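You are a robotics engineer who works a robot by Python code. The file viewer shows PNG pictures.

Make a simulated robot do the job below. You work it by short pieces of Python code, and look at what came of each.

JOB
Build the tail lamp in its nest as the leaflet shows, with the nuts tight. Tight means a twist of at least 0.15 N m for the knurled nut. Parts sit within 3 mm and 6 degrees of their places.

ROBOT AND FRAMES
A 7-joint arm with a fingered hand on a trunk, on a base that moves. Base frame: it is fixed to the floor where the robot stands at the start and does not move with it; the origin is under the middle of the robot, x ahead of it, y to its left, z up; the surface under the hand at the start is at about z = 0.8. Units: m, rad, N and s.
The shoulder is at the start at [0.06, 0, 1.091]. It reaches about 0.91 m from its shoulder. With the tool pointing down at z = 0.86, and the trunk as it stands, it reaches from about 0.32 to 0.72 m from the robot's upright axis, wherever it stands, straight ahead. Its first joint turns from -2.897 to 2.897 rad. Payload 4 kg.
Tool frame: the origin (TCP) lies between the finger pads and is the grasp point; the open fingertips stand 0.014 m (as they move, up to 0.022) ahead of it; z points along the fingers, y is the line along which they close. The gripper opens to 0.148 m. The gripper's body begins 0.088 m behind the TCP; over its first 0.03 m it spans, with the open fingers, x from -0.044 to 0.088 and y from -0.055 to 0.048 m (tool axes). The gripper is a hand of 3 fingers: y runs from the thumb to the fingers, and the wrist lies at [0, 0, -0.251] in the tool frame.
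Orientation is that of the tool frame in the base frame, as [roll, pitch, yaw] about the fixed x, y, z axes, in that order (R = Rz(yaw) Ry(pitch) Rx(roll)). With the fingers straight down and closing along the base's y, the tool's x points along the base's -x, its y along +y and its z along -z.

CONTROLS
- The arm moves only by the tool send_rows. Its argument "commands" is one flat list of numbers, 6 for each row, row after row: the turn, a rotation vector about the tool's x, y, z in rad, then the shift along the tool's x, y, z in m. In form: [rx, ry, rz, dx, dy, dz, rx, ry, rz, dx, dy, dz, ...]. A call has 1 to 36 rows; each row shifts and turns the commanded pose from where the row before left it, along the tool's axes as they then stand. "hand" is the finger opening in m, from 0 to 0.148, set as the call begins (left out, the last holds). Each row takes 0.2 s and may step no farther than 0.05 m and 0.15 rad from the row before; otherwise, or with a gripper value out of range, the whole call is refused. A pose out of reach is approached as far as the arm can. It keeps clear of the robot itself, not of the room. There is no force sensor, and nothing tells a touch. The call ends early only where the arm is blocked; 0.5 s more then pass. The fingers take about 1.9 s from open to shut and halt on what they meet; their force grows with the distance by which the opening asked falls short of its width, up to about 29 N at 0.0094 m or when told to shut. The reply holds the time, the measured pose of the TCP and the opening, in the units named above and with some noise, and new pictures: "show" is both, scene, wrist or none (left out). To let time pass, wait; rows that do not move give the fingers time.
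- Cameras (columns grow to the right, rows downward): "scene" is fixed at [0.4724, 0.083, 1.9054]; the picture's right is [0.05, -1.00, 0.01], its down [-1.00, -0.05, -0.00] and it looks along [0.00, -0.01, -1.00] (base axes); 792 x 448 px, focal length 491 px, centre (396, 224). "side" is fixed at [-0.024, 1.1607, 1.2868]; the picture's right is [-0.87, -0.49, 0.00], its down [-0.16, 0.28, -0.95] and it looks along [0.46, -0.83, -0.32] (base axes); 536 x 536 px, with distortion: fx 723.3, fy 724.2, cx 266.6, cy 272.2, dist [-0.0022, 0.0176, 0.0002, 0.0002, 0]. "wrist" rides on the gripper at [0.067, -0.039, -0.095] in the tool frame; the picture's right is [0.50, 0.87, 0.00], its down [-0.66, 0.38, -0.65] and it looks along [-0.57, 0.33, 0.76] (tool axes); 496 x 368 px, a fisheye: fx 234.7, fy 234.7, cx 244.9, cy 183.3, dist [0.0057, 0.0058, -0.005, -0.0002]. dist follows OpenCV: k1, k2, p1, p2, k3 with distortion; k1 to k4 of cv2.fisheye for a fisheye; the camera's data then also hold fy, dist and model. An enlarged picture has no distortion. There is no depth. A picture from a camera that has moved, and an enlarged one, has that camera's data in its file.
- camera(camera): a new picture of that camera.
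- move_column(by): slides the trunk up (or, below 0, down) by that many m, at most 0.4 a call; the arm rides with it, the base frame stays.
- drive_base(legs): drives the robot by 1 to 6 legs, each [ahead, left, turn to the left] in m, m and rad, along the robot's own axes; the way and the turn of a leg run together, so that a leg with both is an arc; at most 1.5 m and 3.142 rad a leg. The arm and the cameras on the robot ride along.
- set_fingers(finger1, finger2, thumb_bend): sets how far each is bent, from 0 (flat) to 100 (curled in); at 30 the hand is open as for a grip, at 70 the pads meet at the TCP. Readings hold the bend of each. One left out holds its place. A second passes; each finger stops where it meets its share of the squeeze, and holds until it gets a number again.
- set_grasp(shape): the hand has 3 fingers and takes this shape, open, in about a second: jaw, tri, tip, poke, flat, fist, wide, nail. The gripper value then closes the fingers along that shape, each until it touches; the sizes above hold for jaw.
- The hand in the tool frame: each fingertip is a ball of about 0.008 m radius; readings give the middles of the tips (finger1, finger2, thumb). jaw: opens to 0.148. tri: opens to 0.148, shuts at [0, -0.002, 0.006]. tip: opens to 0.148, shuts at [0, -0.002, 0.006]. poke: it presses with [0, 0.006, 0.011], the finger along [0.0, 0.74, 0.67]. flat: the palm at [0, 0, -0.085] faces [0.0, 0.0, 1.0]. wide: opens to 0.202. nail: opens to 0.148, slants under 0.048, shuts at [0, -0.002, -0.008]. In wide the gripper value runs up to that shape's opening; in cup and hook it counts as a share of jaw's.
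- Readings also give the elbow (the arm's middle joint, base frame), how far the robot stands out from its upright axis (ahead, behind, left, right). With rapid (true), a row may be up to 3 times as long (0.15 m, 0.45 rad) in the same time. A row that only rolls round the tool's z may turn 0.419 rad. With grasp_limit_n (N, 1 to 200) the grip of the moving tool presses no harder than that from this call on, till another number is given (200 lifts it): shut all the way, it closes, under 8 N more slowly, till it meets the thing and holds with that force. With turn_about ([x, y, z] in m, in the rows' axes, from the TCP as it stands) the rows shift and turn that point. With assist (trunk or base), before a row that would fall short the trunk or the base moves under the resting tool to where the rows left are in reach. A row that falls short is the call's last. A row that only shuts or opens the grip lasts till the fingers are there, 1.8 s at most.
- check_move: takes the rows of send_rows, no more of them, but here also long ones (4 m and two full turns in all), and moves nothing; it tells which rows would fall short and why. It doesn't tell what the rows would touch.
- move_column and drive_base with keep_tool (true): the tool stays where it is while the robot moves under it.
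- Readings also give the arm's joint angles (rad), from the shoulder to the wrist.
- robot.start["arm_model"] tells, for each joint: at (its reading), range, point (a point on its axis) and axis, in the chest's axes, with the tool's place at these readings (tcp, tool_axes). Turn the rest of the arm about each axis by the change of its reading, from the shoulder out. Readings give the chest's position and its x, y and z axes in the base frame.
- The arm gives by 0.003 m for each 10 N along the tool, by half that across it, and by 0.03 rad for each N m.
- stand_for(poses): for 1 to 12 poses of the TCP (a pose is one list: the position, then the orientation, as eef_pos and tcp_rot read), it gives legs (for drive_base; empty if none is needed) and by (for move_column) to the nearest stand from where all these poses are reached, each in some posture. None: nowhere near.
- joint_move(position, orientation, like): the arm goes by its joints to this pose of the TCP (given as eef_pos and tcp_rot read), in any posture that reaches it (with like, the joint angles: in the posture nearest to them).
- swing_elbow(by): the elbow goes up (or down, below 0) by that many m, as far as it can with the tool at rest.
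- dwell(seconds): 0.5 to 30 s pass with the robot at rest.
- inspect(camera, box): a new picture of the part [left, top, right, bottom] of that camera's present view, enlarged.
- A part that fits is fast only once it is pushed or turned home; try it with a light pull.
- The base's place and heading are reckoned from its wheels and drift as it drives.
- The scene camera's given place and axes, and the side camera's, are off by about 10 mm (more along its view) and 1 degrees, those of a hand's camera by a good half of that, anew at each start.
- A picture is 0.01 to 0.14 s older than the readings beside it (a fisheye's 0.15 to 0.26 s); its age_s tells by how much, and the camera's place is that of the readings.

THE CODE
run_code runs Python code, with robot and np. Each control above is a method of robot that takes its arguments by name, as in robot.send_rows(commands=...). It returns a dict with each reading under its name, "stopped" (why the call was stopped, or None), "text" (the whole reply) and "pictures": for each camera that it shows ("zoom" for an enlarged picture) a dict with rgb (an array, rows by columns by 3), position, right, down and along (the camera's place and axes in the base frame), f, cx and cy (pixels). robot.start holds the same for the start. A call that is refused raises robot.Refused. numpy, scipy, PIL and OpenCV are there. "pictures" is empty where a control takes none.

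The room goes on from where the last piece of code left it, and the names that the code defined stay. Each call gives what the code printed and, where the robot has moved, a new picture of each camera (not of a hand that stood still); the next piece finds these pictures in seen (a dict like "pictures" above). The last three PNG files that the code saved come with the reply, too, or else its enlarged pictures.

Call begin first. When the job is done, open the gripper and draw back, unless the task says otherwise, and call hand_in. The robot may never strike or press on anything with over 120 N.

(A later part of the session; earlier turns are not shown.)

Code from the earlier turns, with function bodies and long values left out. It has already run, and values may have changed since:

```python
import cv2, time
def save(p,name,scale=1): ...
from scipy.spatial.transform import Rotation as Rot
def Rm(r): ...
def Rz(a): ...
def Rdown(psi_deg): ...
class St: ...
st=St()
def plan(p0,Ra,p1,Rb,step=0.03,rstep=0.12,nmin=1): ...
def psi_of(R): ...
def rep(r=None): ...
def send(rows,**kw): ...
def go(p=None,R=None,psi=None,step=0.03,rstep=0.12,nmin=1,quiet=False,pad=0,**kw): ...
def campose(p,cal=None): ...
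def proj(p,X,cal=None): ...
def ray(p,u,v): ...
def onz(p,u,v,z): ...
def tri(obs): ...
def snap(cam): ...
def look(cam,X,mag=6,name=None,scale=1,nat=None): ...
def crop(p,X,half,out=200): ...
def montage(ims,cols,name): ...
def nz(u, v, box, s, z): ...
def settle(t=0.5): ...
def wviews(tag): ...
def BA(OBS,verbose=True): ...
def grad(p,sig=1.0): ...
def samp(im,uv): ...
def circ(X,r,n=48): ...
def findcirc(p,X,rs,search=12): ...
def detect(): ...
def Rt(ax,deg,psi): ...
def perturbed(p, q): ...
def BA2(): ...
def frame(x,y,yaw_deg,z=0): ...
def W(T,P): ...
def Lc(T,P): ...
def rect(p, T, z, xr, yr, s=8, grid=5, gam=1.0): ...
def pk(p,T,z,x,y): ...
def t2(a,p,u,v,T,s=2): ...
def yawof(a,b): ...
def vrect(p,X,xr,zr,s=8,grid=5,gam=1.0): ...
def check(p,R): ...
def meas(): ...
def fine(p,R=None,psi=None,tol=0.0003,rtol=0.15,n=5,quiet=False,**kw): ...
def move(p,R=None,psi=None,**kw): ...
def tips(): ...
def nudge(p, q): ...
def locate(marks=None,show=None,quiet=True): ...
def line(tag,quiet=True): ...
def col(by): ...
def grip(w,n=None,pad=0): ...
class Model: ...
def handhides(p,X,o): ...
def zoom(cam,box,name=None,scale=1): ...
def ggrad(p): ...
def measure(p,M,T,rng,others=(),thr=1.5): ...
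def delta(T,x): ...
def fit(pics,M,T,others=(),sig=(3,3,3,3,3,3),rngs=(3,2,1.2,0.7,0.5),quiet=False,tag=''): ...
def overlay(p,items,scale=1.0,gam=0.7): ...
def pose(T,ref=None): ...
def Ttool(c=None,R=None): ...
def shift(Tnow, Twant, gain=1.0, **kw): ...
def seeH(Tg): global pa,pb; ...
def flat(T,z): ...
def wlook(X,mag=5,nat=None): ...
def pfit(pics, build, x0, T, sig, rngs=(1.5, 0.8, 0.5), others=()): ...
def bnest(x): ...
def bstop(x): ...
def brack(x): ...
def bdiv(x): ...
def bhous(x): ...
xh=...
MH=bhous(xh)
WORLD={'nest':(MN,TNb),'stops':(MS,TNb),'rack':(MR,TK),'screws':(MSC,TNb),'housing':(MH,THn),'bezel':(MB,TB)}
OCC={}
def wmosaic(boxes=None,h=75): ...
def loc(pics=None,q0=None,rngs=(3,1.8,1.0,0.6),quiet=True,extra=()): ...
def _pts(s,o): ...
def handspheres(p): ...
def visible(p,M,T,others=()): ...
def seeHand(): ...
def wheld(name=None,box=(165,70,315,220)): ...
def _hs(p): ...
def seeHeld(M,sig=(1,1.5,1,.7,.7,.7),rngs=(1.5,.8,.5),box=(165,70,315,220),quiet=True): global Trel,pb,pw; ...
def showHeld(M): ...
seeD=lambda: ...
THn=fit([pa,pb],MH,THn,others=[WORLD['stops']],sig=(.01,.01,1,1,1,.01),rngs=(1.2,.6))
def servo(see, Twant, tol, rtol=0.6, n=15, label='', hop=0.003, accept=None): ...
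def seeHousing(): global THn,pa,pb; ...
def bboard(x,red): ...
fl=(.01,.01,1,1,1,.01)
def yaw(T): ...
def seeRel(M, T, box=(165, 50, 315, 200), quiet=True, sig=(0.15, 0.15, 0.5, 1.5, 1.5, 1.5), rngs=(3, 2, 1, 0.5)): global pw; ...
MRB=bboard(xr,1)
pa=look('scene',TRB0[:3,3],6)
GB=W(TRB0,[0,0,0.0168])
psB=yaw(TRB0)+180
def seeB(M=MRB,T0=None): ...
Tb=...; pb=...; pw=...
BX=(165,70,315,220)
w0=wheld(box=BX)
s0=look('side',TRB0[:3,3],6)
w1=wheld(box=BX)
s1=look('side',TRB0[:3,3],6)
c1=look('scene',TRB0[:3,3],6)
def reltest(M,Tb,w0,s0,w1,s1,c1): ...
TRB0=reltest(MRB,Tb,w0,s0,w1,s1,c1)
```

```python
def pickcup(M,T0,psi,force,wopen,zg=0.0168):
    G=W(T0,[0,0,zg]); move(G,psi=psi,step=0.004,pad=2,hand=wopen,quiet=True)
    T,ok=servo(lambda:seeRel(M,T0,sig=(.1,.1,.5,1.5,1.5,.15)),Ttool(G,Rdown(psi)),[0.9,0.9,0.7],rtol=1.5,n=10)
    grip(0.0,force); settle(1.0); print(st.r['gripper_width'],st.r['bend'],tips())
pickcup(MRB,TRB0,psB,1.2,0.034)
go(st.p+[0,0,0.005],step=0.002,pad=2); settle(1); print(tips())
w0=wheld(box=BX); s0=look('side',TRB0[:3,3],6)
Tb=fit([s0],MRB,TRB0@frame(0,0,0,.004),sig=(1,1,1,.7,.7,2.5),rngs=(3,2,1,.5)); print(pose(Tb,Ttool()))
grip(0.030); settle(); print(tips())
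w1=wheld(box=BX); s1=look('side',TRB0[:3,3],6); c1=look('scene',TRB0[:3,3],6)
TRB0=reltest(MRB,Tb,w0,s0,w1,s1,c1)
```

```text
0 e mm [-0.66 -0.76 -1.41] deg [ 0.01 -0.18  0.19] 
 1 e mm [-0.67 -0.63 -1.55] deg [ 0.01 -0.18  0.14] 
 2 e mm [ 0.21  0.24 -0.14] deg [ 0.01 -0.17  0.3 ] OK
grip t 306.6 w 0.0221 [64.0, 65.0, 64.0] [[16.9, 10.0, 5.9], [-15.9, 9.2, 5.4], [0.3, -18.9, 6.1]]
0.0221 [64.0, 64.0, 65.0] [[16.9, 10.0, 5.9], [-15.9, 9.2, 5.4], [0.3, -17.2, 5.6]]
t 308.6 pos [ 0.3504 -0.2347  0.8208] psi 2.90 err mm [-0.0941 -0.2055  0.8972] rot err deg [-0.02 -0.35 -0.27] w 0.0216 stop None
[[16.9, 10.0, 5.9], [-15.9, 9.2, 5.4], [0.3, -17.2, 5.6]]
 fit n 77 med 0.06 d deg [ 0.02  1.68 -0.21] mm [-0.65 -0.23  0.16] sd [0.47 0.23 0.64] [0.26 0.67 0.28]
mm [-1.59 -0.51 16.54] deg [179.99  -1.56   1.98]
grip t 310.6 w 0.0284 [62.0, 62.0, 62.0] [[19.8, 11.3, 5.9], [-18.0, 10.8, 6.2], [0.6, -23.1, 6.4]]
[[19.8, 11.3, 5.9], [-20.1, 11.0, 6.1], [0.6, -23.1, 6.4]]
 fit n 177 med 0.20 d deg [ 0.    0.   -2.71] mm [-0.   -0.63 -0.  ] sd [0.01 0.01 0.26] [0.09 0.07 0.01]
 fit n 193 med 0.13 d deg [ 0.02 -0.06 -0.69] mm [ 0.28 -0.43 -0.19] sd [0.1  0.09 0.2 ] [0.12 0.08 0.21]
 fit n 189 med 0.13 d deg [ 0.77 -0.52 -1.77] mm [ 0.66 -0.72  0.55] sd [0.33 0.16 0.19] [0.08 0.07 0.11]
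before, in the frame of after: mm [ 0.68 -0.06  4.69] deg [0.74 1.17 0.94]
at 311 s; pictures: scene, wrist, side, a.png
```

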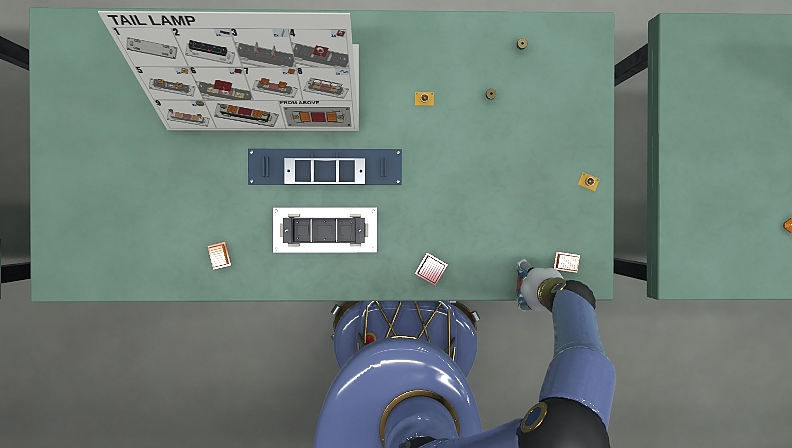

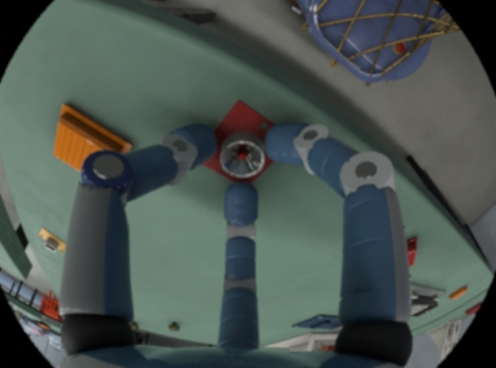

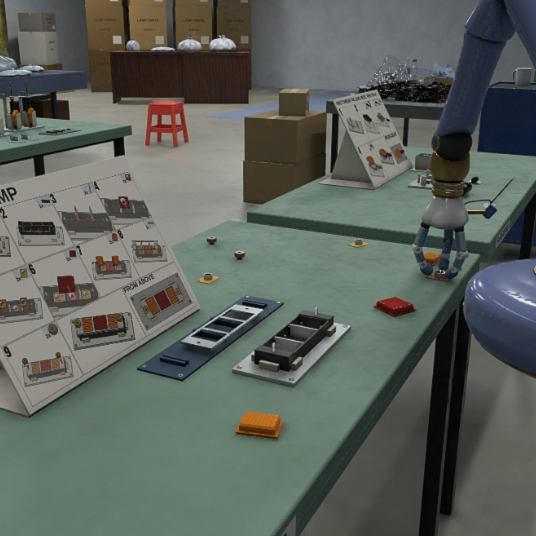

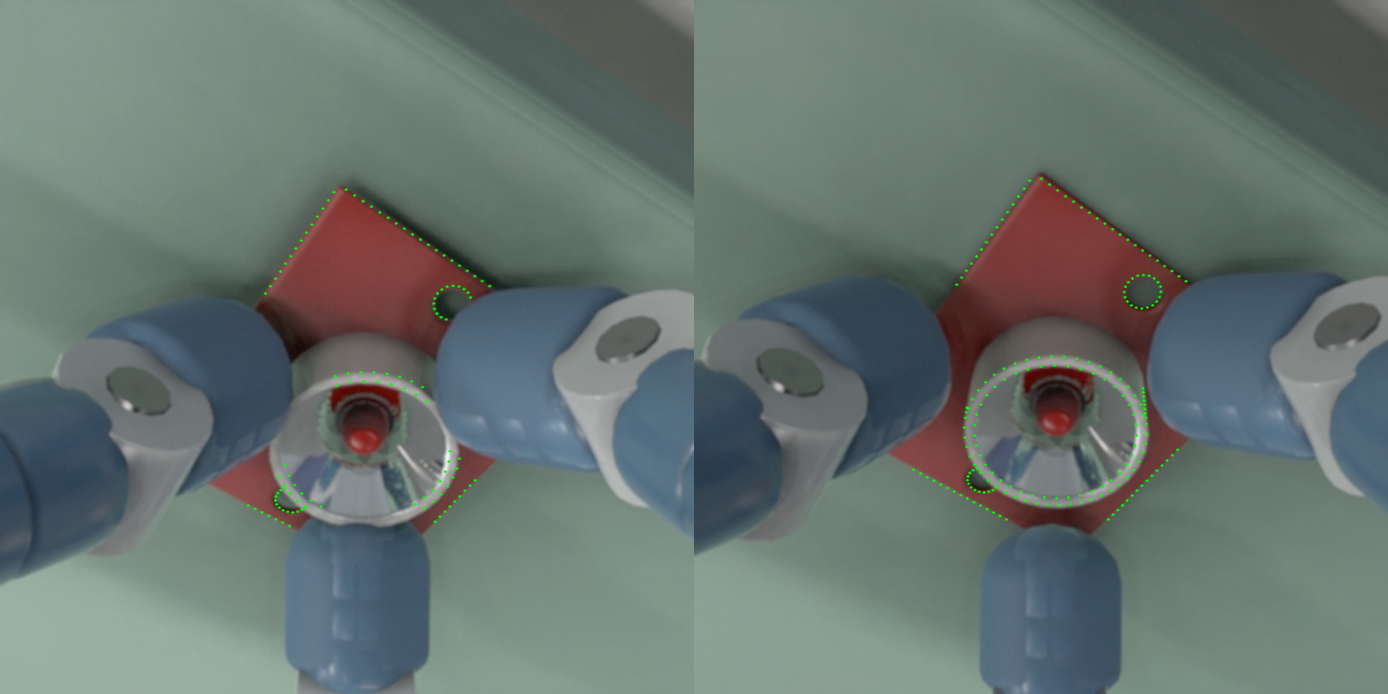

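```python
def bboard(x,red):
    a,b,t,hx,hy,hr,R,H=x
    M=Model(); M.box(-a,a,-b,b,0,t,edges='tb',ds=1.0)
    for sg in (1,-1): M.circle(sg*hx,hy,t,hr,24)
    M.circle(0,0,H,R,48); M.circle(0,0,H,R-1.15,40); M.rod(0,0,t,H-0.1,R); return M
xr=np.array([23.5,19.9,1.6,19.0,0,2.37,12,11.6]); xa=np.array([21,15,1.6,17,11.05,2.37,9,11.6])
MRB=bboard(xr,1); MAB=bboard(xa,0)
go(st.p+[0,0,0.015],hand=0.034,step=0.008,quiet=True)
move([0.44,-0.12,0.90],psi=-15,quiet=True)
pa=look('scene',TRB0[:3,3]); pb=look('side',TRB0[:3,3]); TRB0=fit([pa,pb],MRB,flat(TRB0,0.8),sig=(.01,.01,3,1,1,.01),rngs=(2,1,.5)); print(pose(TRB0))
seeHousing()
psB=(yaw(TRB0)-195+180)%360-180; print(psB)
move(W(TRB0,[0,0,0.06]),psi=psB,quiet=True); move(W(TRB0,[0,0,0.035]),step=0.01,pad=2,quiet=True)
T=seeRel(MRB,TRB0,quiet=False); print(pose(T,TRB0))
assert np.linalg.norm(Lc(TRB0,T[:3,3])[:2])<0.003
pickcup(MRB,TRB0,psB,2,0.034)
Trel=np.linalg.inv(Ttool(W(TRB0,[0,0,0.0168]),Rdown(psB)))@TRB0
go(st.p+[0,0,0.008],step=0.002,pad=2); p1=wheld()
go(st.p+[0,0,0.05],step=0.01); p2=wheld(); print(tips())
save(np.hstack([p1['rgb'],p2['rgb']]),'a.png',1.3)
```

```text
fit n 384 med 0.10 d deg [ 0.   -0.   -1.69] mm [ 0.15  0.6  -0.  ] sd [0.01 0.01 0.17] [0.03 0.08 0.01]
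mm [ 351.87 -235.1   800.  ] deg [  0.    -0.   176.51]
housing mm [ 0.34 -0.42  0.  ] deg [-0.    0.    0.05]
-18.485876310461435
 fit n 291 med 0.05 d deg [ 0.02 -0.19  0.09] mm [ 0.44  0.08 -1.5 ] sd [0.13 0.12 0.1 ] [0.09 0.04 0.17]
mm [-0.62  1.32 36.21] deg [-179.87    0.35  -15.26]
 0 e mm [ 1.19 -1.71 -1.7 ] deg [ 0.18 -0.37  0.15] 
 1 e mm [-1.95  1.13  0.2 ] deg [-0.31  0.01  0.28] 
 2 e mm [ 0.67 -0.87 -0.41] deg [-0.16  0.47 -0.35] OK
grip t 320.2 w 0.0191 [64.0, 65.0, 65.0] [[16.1, 10.1, 5.9], [-14.8, 7.6, 6.1], [-0.7, -19.3, 6.8]]
0.0181 [64.0, 65.0, 65.0] [[15.9, 9.9, 6.8], [-15.0, 8.8, 5.7], [-0.7, -19.3, 6.8]]
t 322.6 pos [ 0.3533 -0.2351  0.825 ] psi -18.25 err mm [ 0.8616 -1.0161  1.7992] rot err deg [ 0.1   0.12 -0.06] w 0.018 stop None
t 324.0 pos [ 0.3516 -0.2346  0.874 ] psi -18.25 err mm [-0.8384 -0.5161  0.7992] rot err deg [ 0.1   0.12 -0.06] w 0.018 stop None
[[15.7, 9.5, 6.7], [-16.3, 9.1, 5.9], [-0.6, -17.2, 5.5]]
at 324 s; pictures: scene, wrist, side, a.png
```

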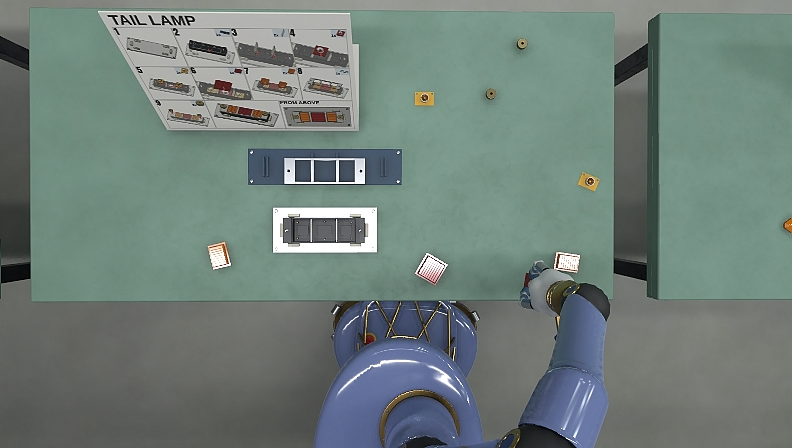

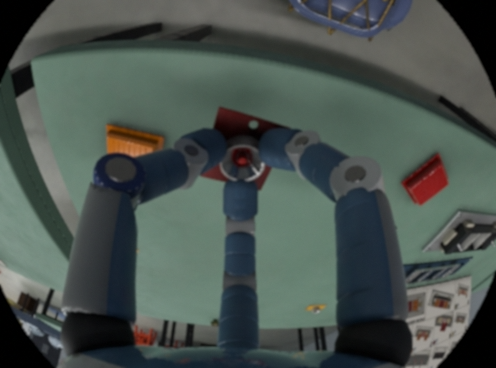

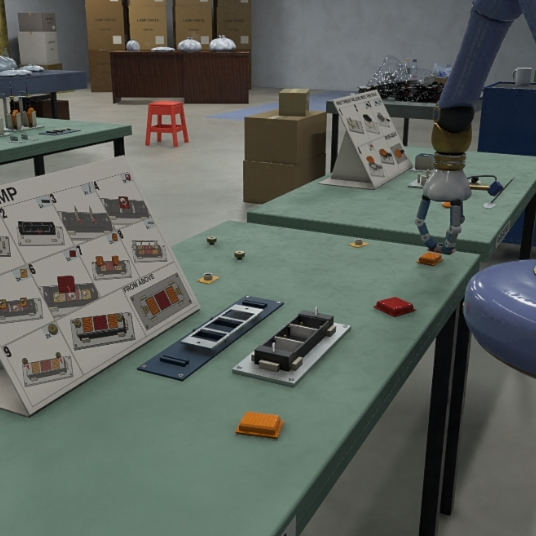

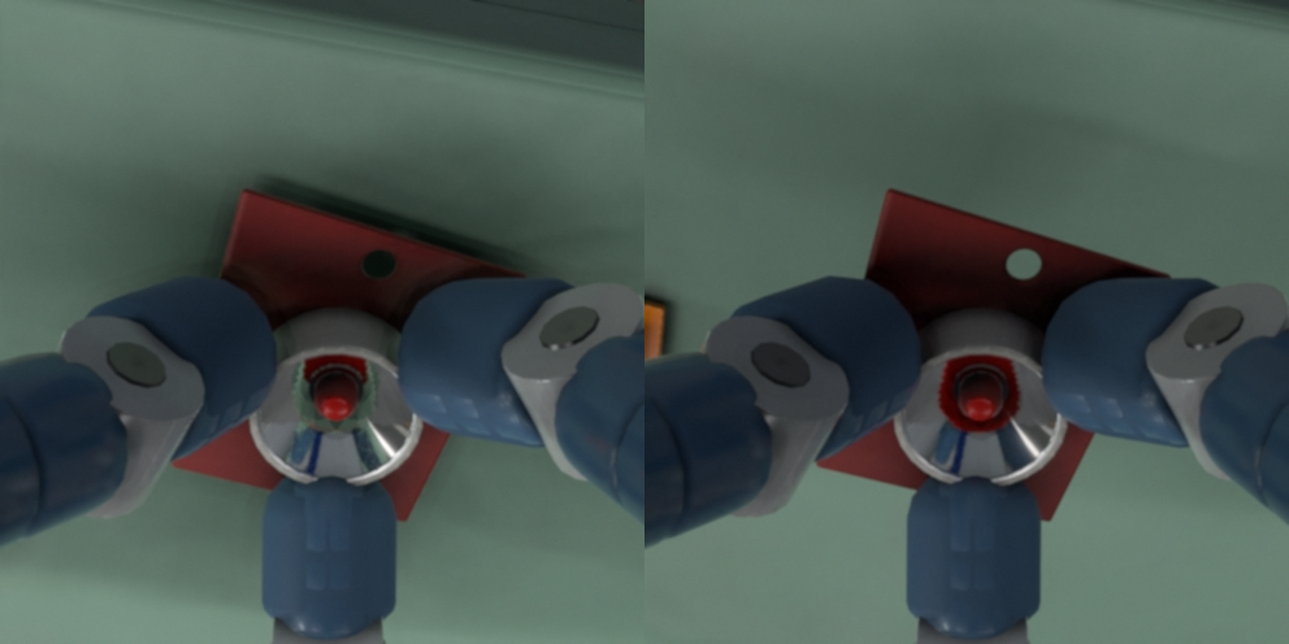

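```python
SEAT_R=THn@frame(0,0,-90,0.007)
Tw=SEAT_R@frame(0,0,0,0.040)@np.linalg.inv(Trel)
move([0.42,-0.15,0.89],step=0.015,quiet=True); move([Tw[0,3],Tw[1,3],0.89],R=Tw[:3,:3],step=0.02,quiet=True)
Tw=SEAT_R@frame(0,0,0,0.024)@np.linalg.inv(Trel); move(Tw[:3,3],step=0.008,pad=2); settle(); print(tips())
Td=seeHeld(MRB,sig=(2,2,3,1.5,1.5,1),rngs=(2.5,1.5,.8,.5),quiet=False); print(pose(Td,SEAT_R),'rel',pose(Trel)); showHeld(MRB)
```

```text
t 331.7 pos [0.4458 0.2206 0.8579] psi -12.64 err mm [0.277  0.2603 2.0992] rot err deg [ 0.07 -0.37 -0.51] w 0.018 stop None
[[15.7, 9.5, 6.7], [-16.3, 9.1, 5.9], [-0.6, -17.2, 5.5]]
 fit n 336 med 0.13 d deg [ 1.18  0.46 -2.46] mm [-0.08 -0.7  -1.12] sd [0.25 0.13 0.13] [0.07 0.05 0.08]
mm [-0.27  0.41 27.07] deg [ 1.12  0.93 -3.03] rel mm [ 0.1   0.69 17.92] deg [-178.83   -0.48  -12.54]
at 332 s; pictures: scene, wrist, side, a.png, b.png
```

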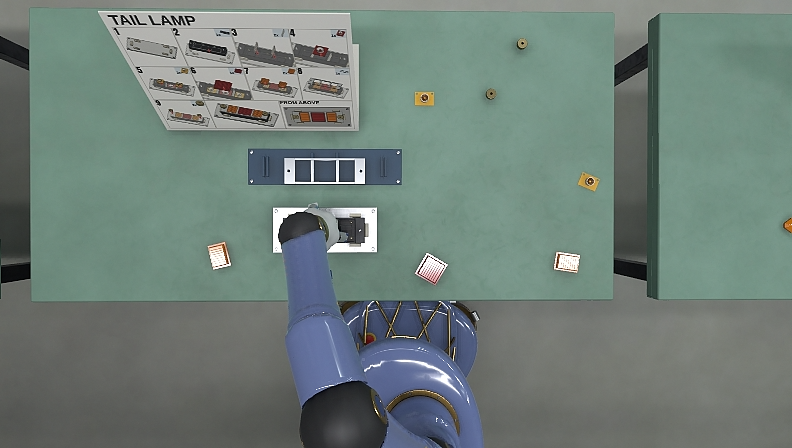

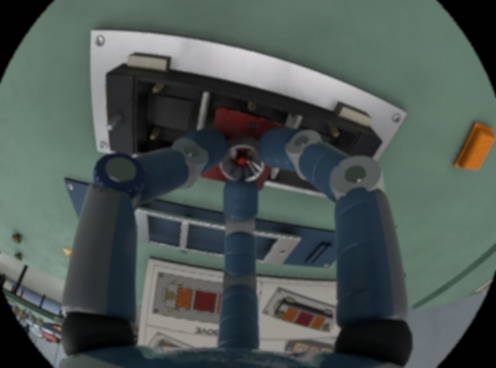

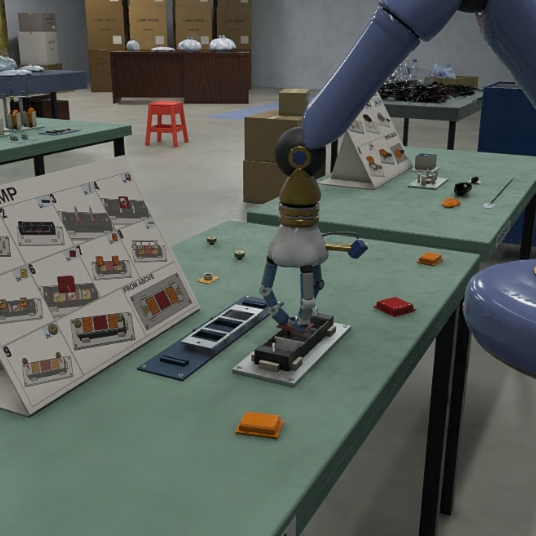

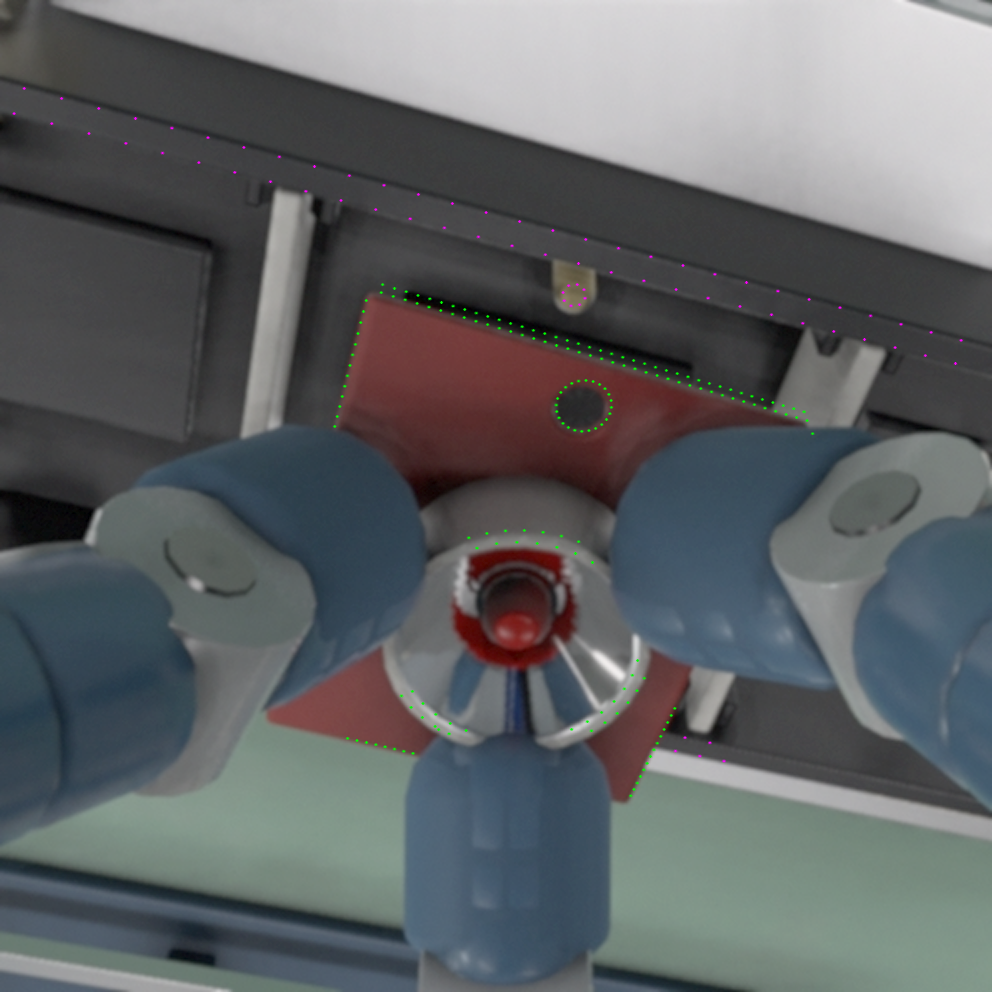

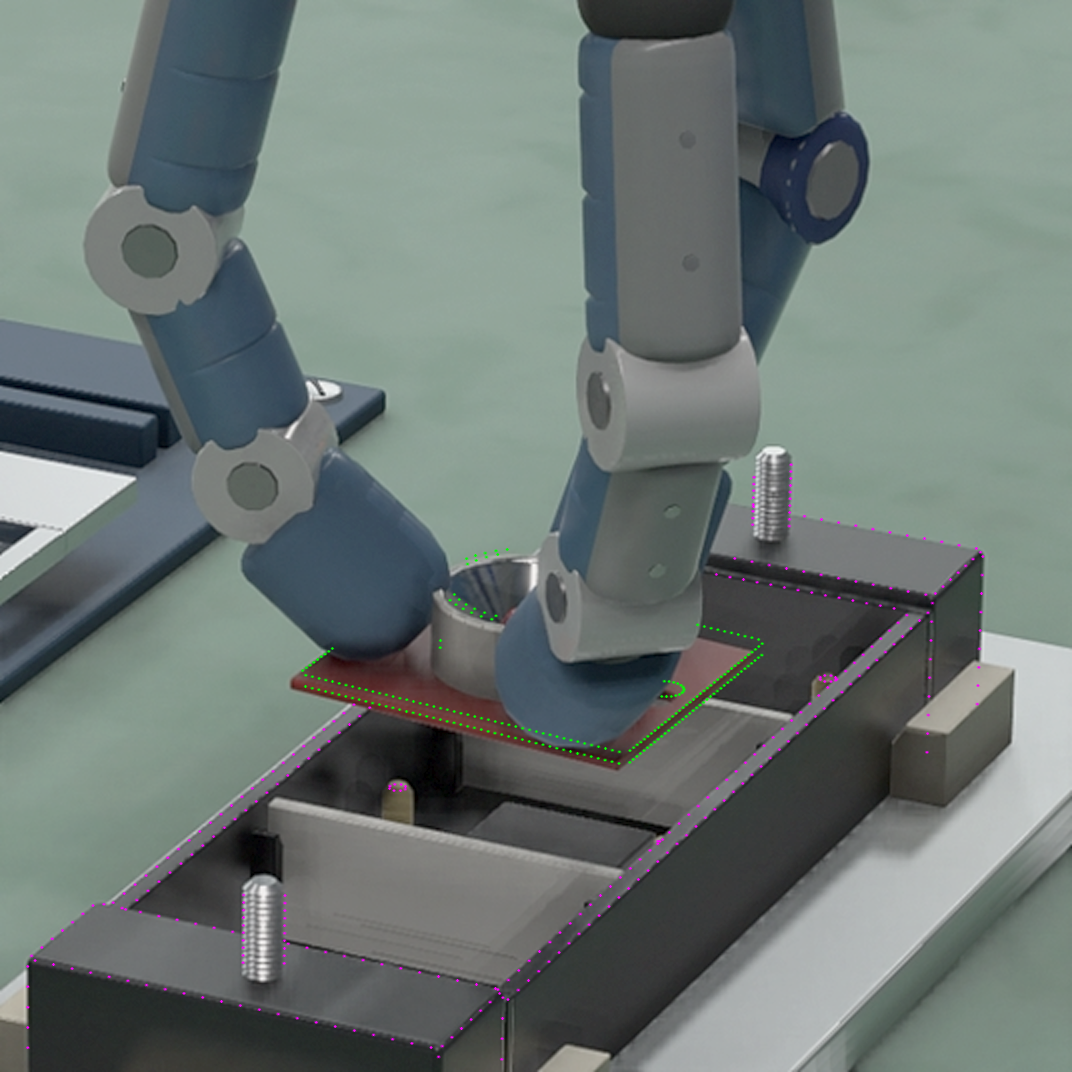

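```python
_pts0=Model.pts
def _pts2(s,o):
    if not getattr(s,'sil',False): return _pts0(s,o)
    if getattr(s,'_n',-1)!=len(s.P): _pts0(s,o)
    P,T,N1,N2=s._A; v=o-P; v=v/np.linalg.norm(v,axis=1)[:,None]; a=(N1*v).sum(1); b=(N2*v).sum(1)
    k=(a>0)^(b>0)
    if hasattr(s,'hole'):
        h=np.zeros(len(P),bool); h[s.hole]=True; vh=np.hypot(v[:,0],v[:,1]); k&=~h|(abs(a)>0.45*vh)
    Pc,Tc=_pts0(s,o); nc=((a>0.03)|(b>0.03)).sum()
    return np.concatenate([P[k],Pc[nc:]]),np.concatenate([T[k],Tc[nc:]])
Model.pts=_pts2
def cgrad(p):
    if '_cg' not in p:
        im=cv2.GaussianBlur(p['rgb'].astype(np.float32),(0,0),0.7); c=(im[...,0]-im[...,2])/(im.sum(-1)+25); c=np.clip(c,0,0.24)*600
        c=cv2.GaussianBlur(c,(0,0),0.7); p['_cg']=(cv2.Sobel(c,cv2.CV_32F,1,0,ksize=3)/8,cv2.Sobel(c,cv2.CV_32F,0,1,ksize=3)/8)
    return p['_cg']
_measure=measure
def measure(p,M,T,rng,others=(),thr=1.5):
    if getattr(M,'sil',False):
        pp=dict(p); pp['_gg']=cgrad(p); return _measure(pp,M,T,rng,others,8)
    return _measure(p,M,T,rng,others,thr)
def bboardS(x):
    a,b,t,hx,hy,hr,R,H=x
    M=Model(); M.box(-a,a,-b,b,0,t,edges='tb',ds=1.0); M.boxes=[]; M.sil=True; i0=len(M.P)
    for sg in (1,-1):
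        for an in np.linspace(0,2*np.pi,32,endpoint=False):
            c,s_=np.cos(an),np.sin(an)
            for z,nz_ in ((t,1),(0,-1)): M.P.append(np.array([sg*hx+hr*c,hy+hr*s_,z])/1000); M.T.append((-s_,c,0)); M.N1.append((-c,-s_,0)); M.N2.append((0,0,nz_))
    M.hole=np.arange(i0,len(M.P))
    for an in np.linspace(0,2*np.pi,64,endpoint=False):
        c,s_=np.cos(an),np.sin(an)
        for z,nz_ in ((H,1),(t,-1)): M.P.append(np.array([R*c,R*s_,z])/1000); M.T.append((-s_,c,0)); M.N1.append((c,s_,0)); M.N2.append((0,0,nz_))
    M.rod(0,0,t,H-0.1,R); return M
MRS=bboardS(xr); MAS=bboardS(xa)
oth=[WORLD['housing']]+list(OCC.values())
for dz in (0,-.002,.002):
    Tq=fit([pw,pb],MRS,Td@frame(0,0,0,dz),others=oth,sig=(3,3,3,2,2,2),rngs=(3,2,1.2,.6)); print(pose(Tq,SEAT_R))
Td=Tq; st.Td=Td; Trel=np.linalg.inv(st.T)@Td; print(pose(Trel)); showHeld(MRS)
```

```text
fit n 245 med 0.09 d deg [-0.95 -0.37  0.53] mm [-1.49 -0.16 -1.32] sd [0.19 0.17 0.18] [0.06 0.07 0.07]
mm [-1.78  0.36 25.77] deg [ 0.18  0.56 -2.5 ]
 fit n 245 med 0.09 d deg [-0.96 -0.38  0.53] mm [-1.49 -0.15  0.67] sd [0.19 0.17 0.18] [0.06 0.07 0.07]
mm [-1.79  0.36 25.76] deg [ 0.17  0.55 -2.5 ]
 fit n 245 med 0.09 d deg [-0.95 -0.37  0.52] mm [-1.49 -0.16 -3.32] sd [0.19 0.17 0.18] [0.06 0.07 0.07]
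mm [-1.78  0.36 25.77] deg [ 0.18  0.56 -2.51]
mm [-1.34  1.15 19.23] deg [-179.77   -0.11  -13.06]
at 332 s; pictures: a.png, b.png
```

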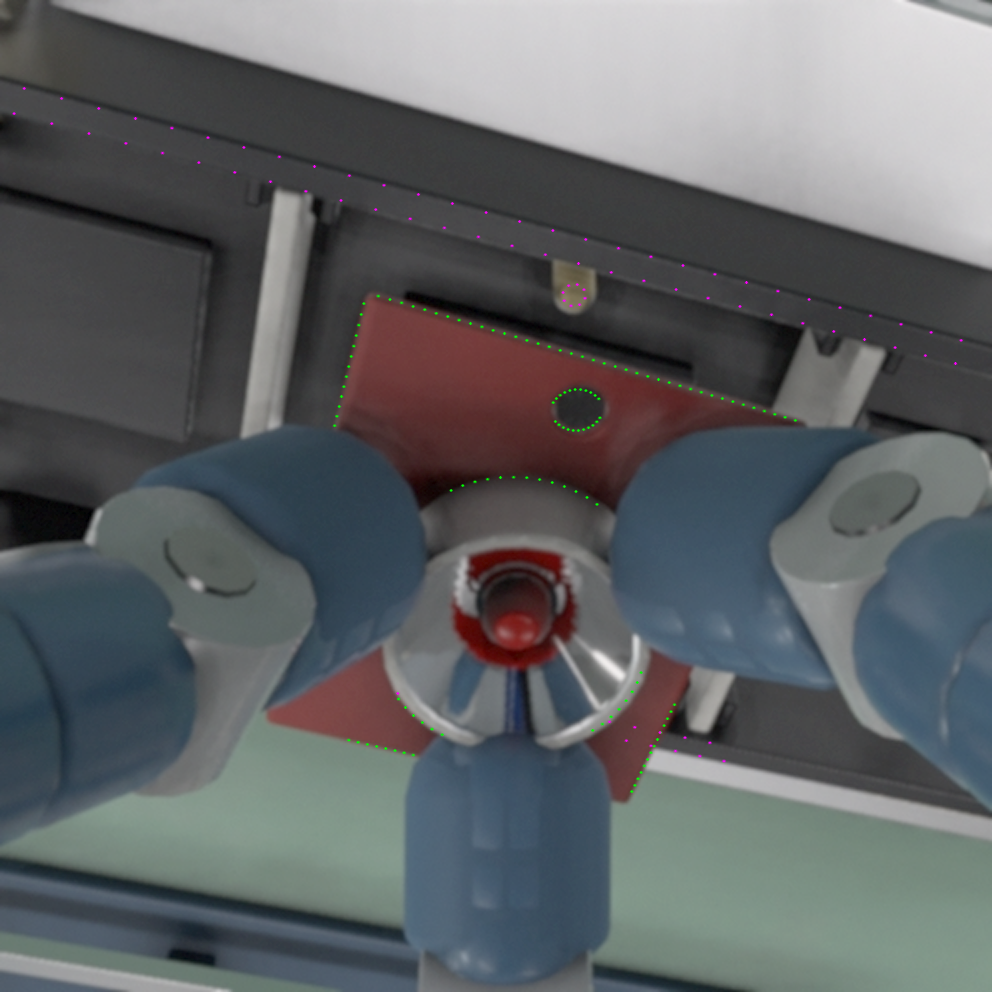

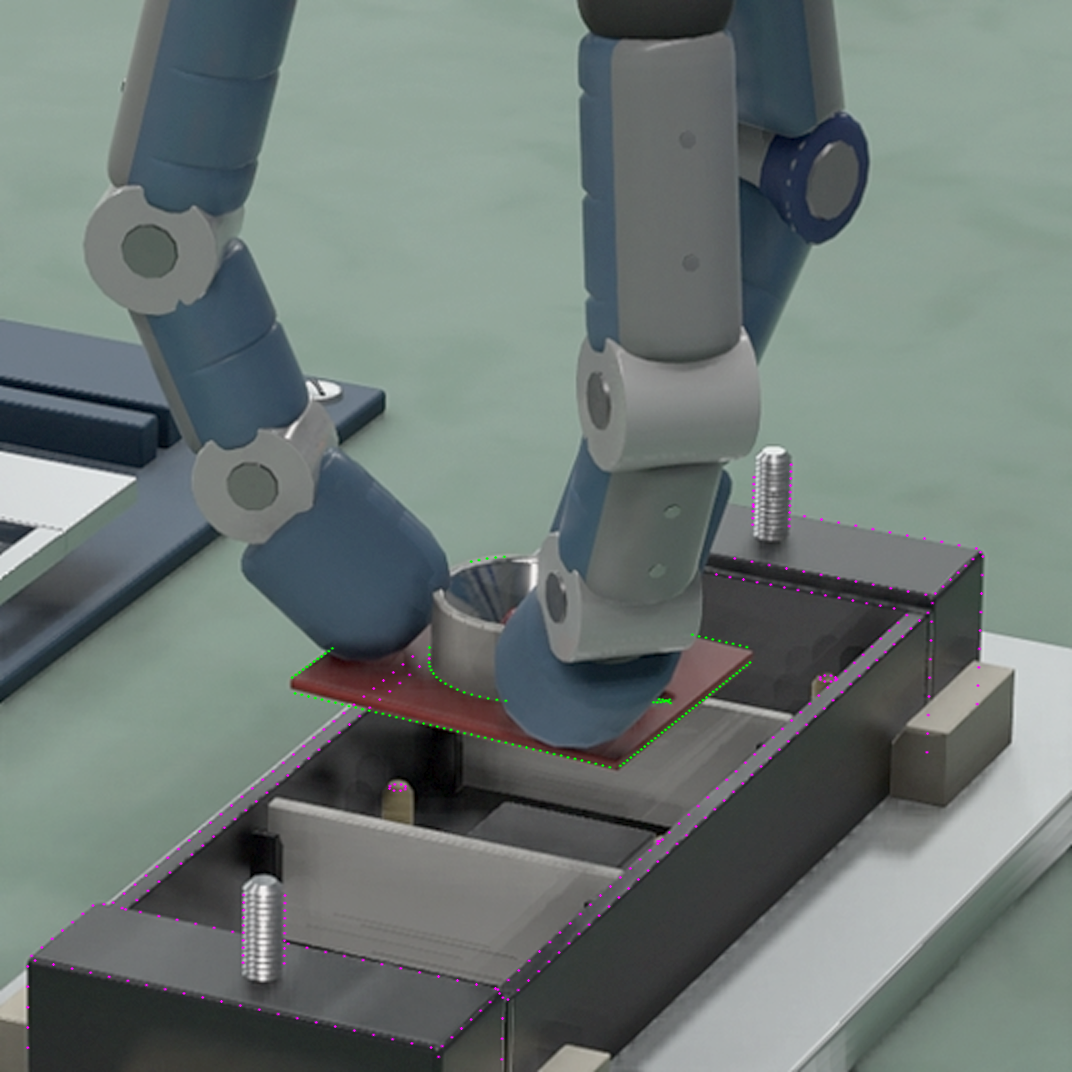

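```python
def bh2():
    M=bhous(xh); return M
def seeIn(M,seat,sig=(1,1,1.5,1,1,1),rngs=(2,1.2,.6),box=(165,70,315,220),oth_extra=()):
    # pose of the held part as if the housing stood at THn
    global Trel,pw,pb,Hnow
    held=(getattr(M,'solid',M),Ttool()@Trel)
    T=loc(rngs=(2.5,1.2,0.6),extra=[held]); held=(held[0],T@Trel)
    pw=perturbed(wheld(box=box),st.q); pb=look('side',T[:3,3]-[0,0,.012],6)
    Hnow=fit(st.pics+[pw,pb],MH,WORLD['housing'][1],others=[WORLD['stops'],held]+list(OCC.values()),sig=(.01,.01,.3,.5,.5,.01),rngs=(1,.5),quiet=True); WORLD['housing']=(MH,Hnow)
    Td=fit([pw,pb],M,T@Trel,others=[WORLD['housing'],WORLD['stops']]+list(OCC.values()),sig=sig,rngs=rngs,quiet=True); Trel=np.linalg.inv(T)@Td; st.Td=Td
    print('      housing',(Lc(THn,Hnow[:3,3])[:2]*1000).round(2),'rel',pose(Trel),'tips',tips())
    return THn@np.linalg.inv(Hnow)@Td
MRS.solid=MRB; MAS.solid=MAB
seeR=lambda: seeIn(MRS,SEAT_R)
T=Td
for h in (0.019,0.0135):
    shift(T,SEAT_R@frame(0,0,0,h),pad=2); T=seeR(); print(h,pose(T,SEAT_R))
showHeld(MRS)
```

```text
housing [-0.03  0.03] rel mm [ 0.23  1.41 17.33] deg [179.98   0.05 -13.61] tips [[15.7, 9.5, 6.7], [-16.3, 9.1, 5.9], [-0.6, -17.2, 5.5]]
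0.019 mm [-0.49  0.21 17.79] deg [ 0.04 -0.37  0.51]
      housing [-0.04  0.03] rel mm [-0.05  0.64 15.9 ] deg [-179.73   -1.41  -13.99] tips [[15.7, 9.5, 6.7], [-16.3, 9.1, 5.9], [-0.6, -17.2, 5.5]]
0.0135 mm [ 1.77 -0.21 14.03] deg [0.16 1.42 0.59]
at 334 s; pictures: scene, wrist, side, a.png, b.png
```

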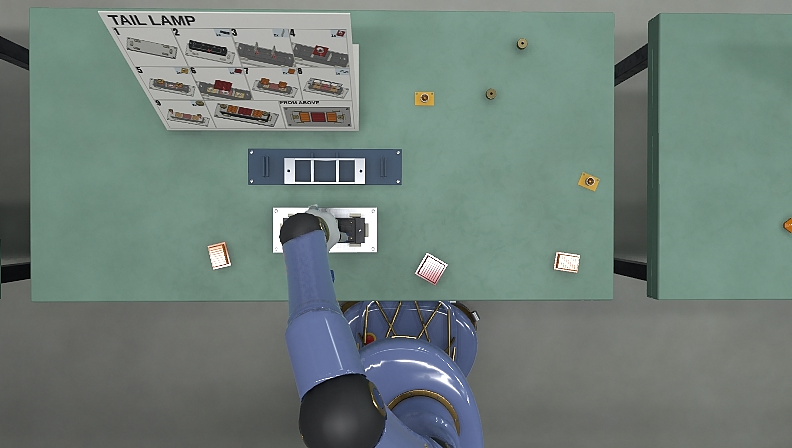

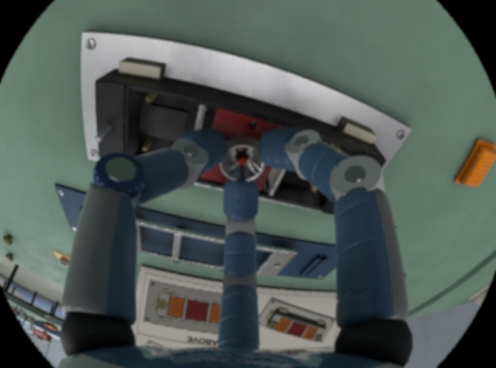

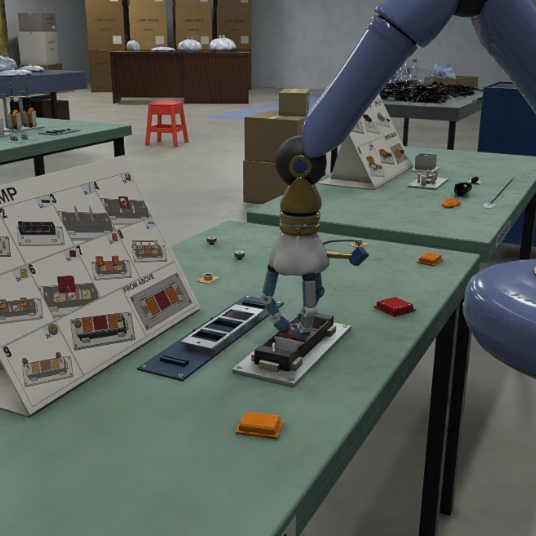

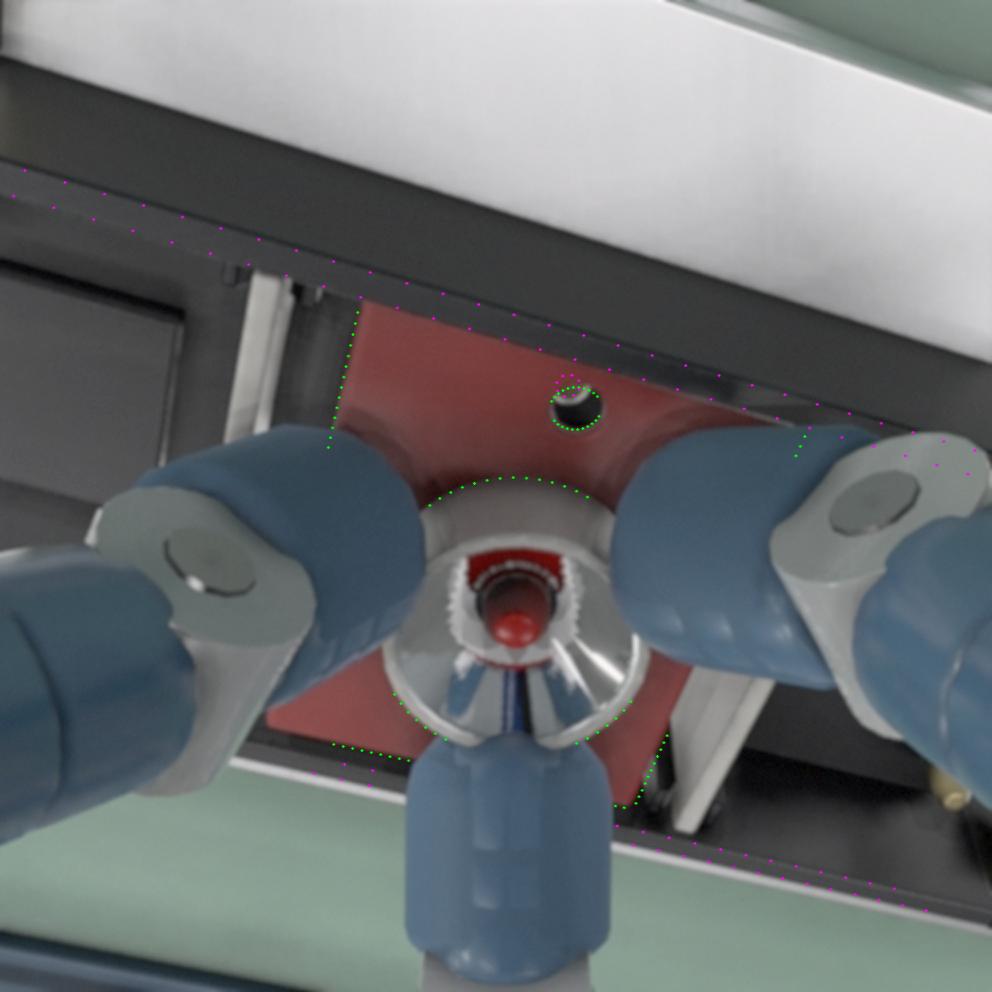

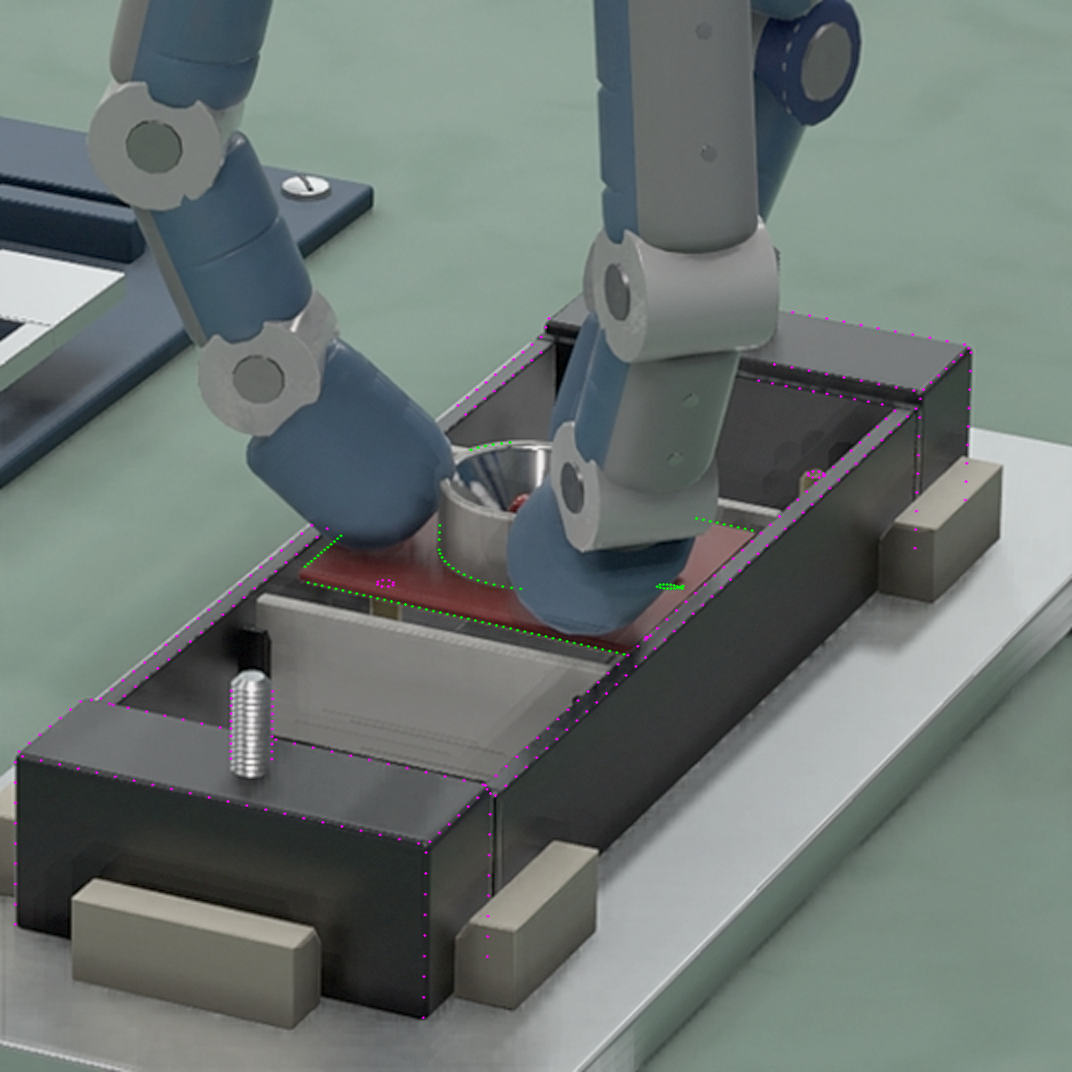

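```python
print('old',(st.q[3:]*1000).round(2),np.degrees(st.q[:3]).round(2))
settle(0.5)
pics=wmosaic(); held=(MRB,st.Td)
for q0 in [np.zeros(6),np.array([0,0,0,-.001,0,.0015]),np.array([0,0,0,.001,0,-.0015])]:
    loc(pics,q0=q0,rngs=(3,2,1.2,0.6),quiet=False,extra=[held])
montage([overlay(p,list(WORLD.values())+[held],0.95) for p in st.pics],3,'a.png')
pw=wheld()
for dz in (0,-.002,.002):
    Tq=fit([pw],MRS,Ttool()@Trel@frame(0,0,0,dz),others=oth,sig=(3,3,3,3,3,3),rngs=(3,2,1.2,.6)); print(pose(Tq,Ttool()))
locate(quiet=False); print((st.q[3:]*1000).round(2),np.degrees(st.q[:3]).round(2))
```

```text
old [-0.7   0.06 -1.27] [ 0.09  0.01 -0.08]
loc n 1116 med 0.16 [ 0.06  0.01 -0.08] [-0.38 -0.08 -0.55]
loc n 1117 med 0.16 [ 0.06  0.01 -0.08] [-0.38 -0.08 -0.55]
loc n 1119 med 0.16 [ 0.06  0.01 -0.08] [-0.38 -0.08 -0.55]
 fit n 124 med 0.08 d deg [-0.66 -0.52 -0.62] mm [0.04 0.11 0.21] sd [0.57 0.48 0.23] [0.26 0.1  0.42]
mm [-0.03  0.52 15.69] deg [179.6   -0.9  -13.37]
 fit n 124 med 0.08 d deg [-0.68 -0.43 -0.59] mm [-0.01  0.09  2.11] sd [0.58 0.48 0.23] [0.26 0.1  0.43]
mm [-0.08  0.55 15.78] deg [179.57  -0.98 -13.4 ]
 fit n 124 med 0.07 d deg [-0.64 -0.55 -0.63] mm [ 0.07  0.12 -1.75] sd [0.57 0.48 0.23] [0.25 0.1  0.42]
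mm [-0.01  0.51 15.65] deg [179.61  -0.86 -13.36]
{'ne2': np.float64(3.76), 'ne3': np.float64(0.03), 'ne4': np.float64(0.02), 'rk1': np.float64(0.04), 'rk2': np.float64(0.35), 'rk4': np.float64(0.09)}
[-0.35 -0.63 -1.11] [ 0.1  -0.07  0.07]
at 335 s; pictures: scene, wrist, side, a.png
```

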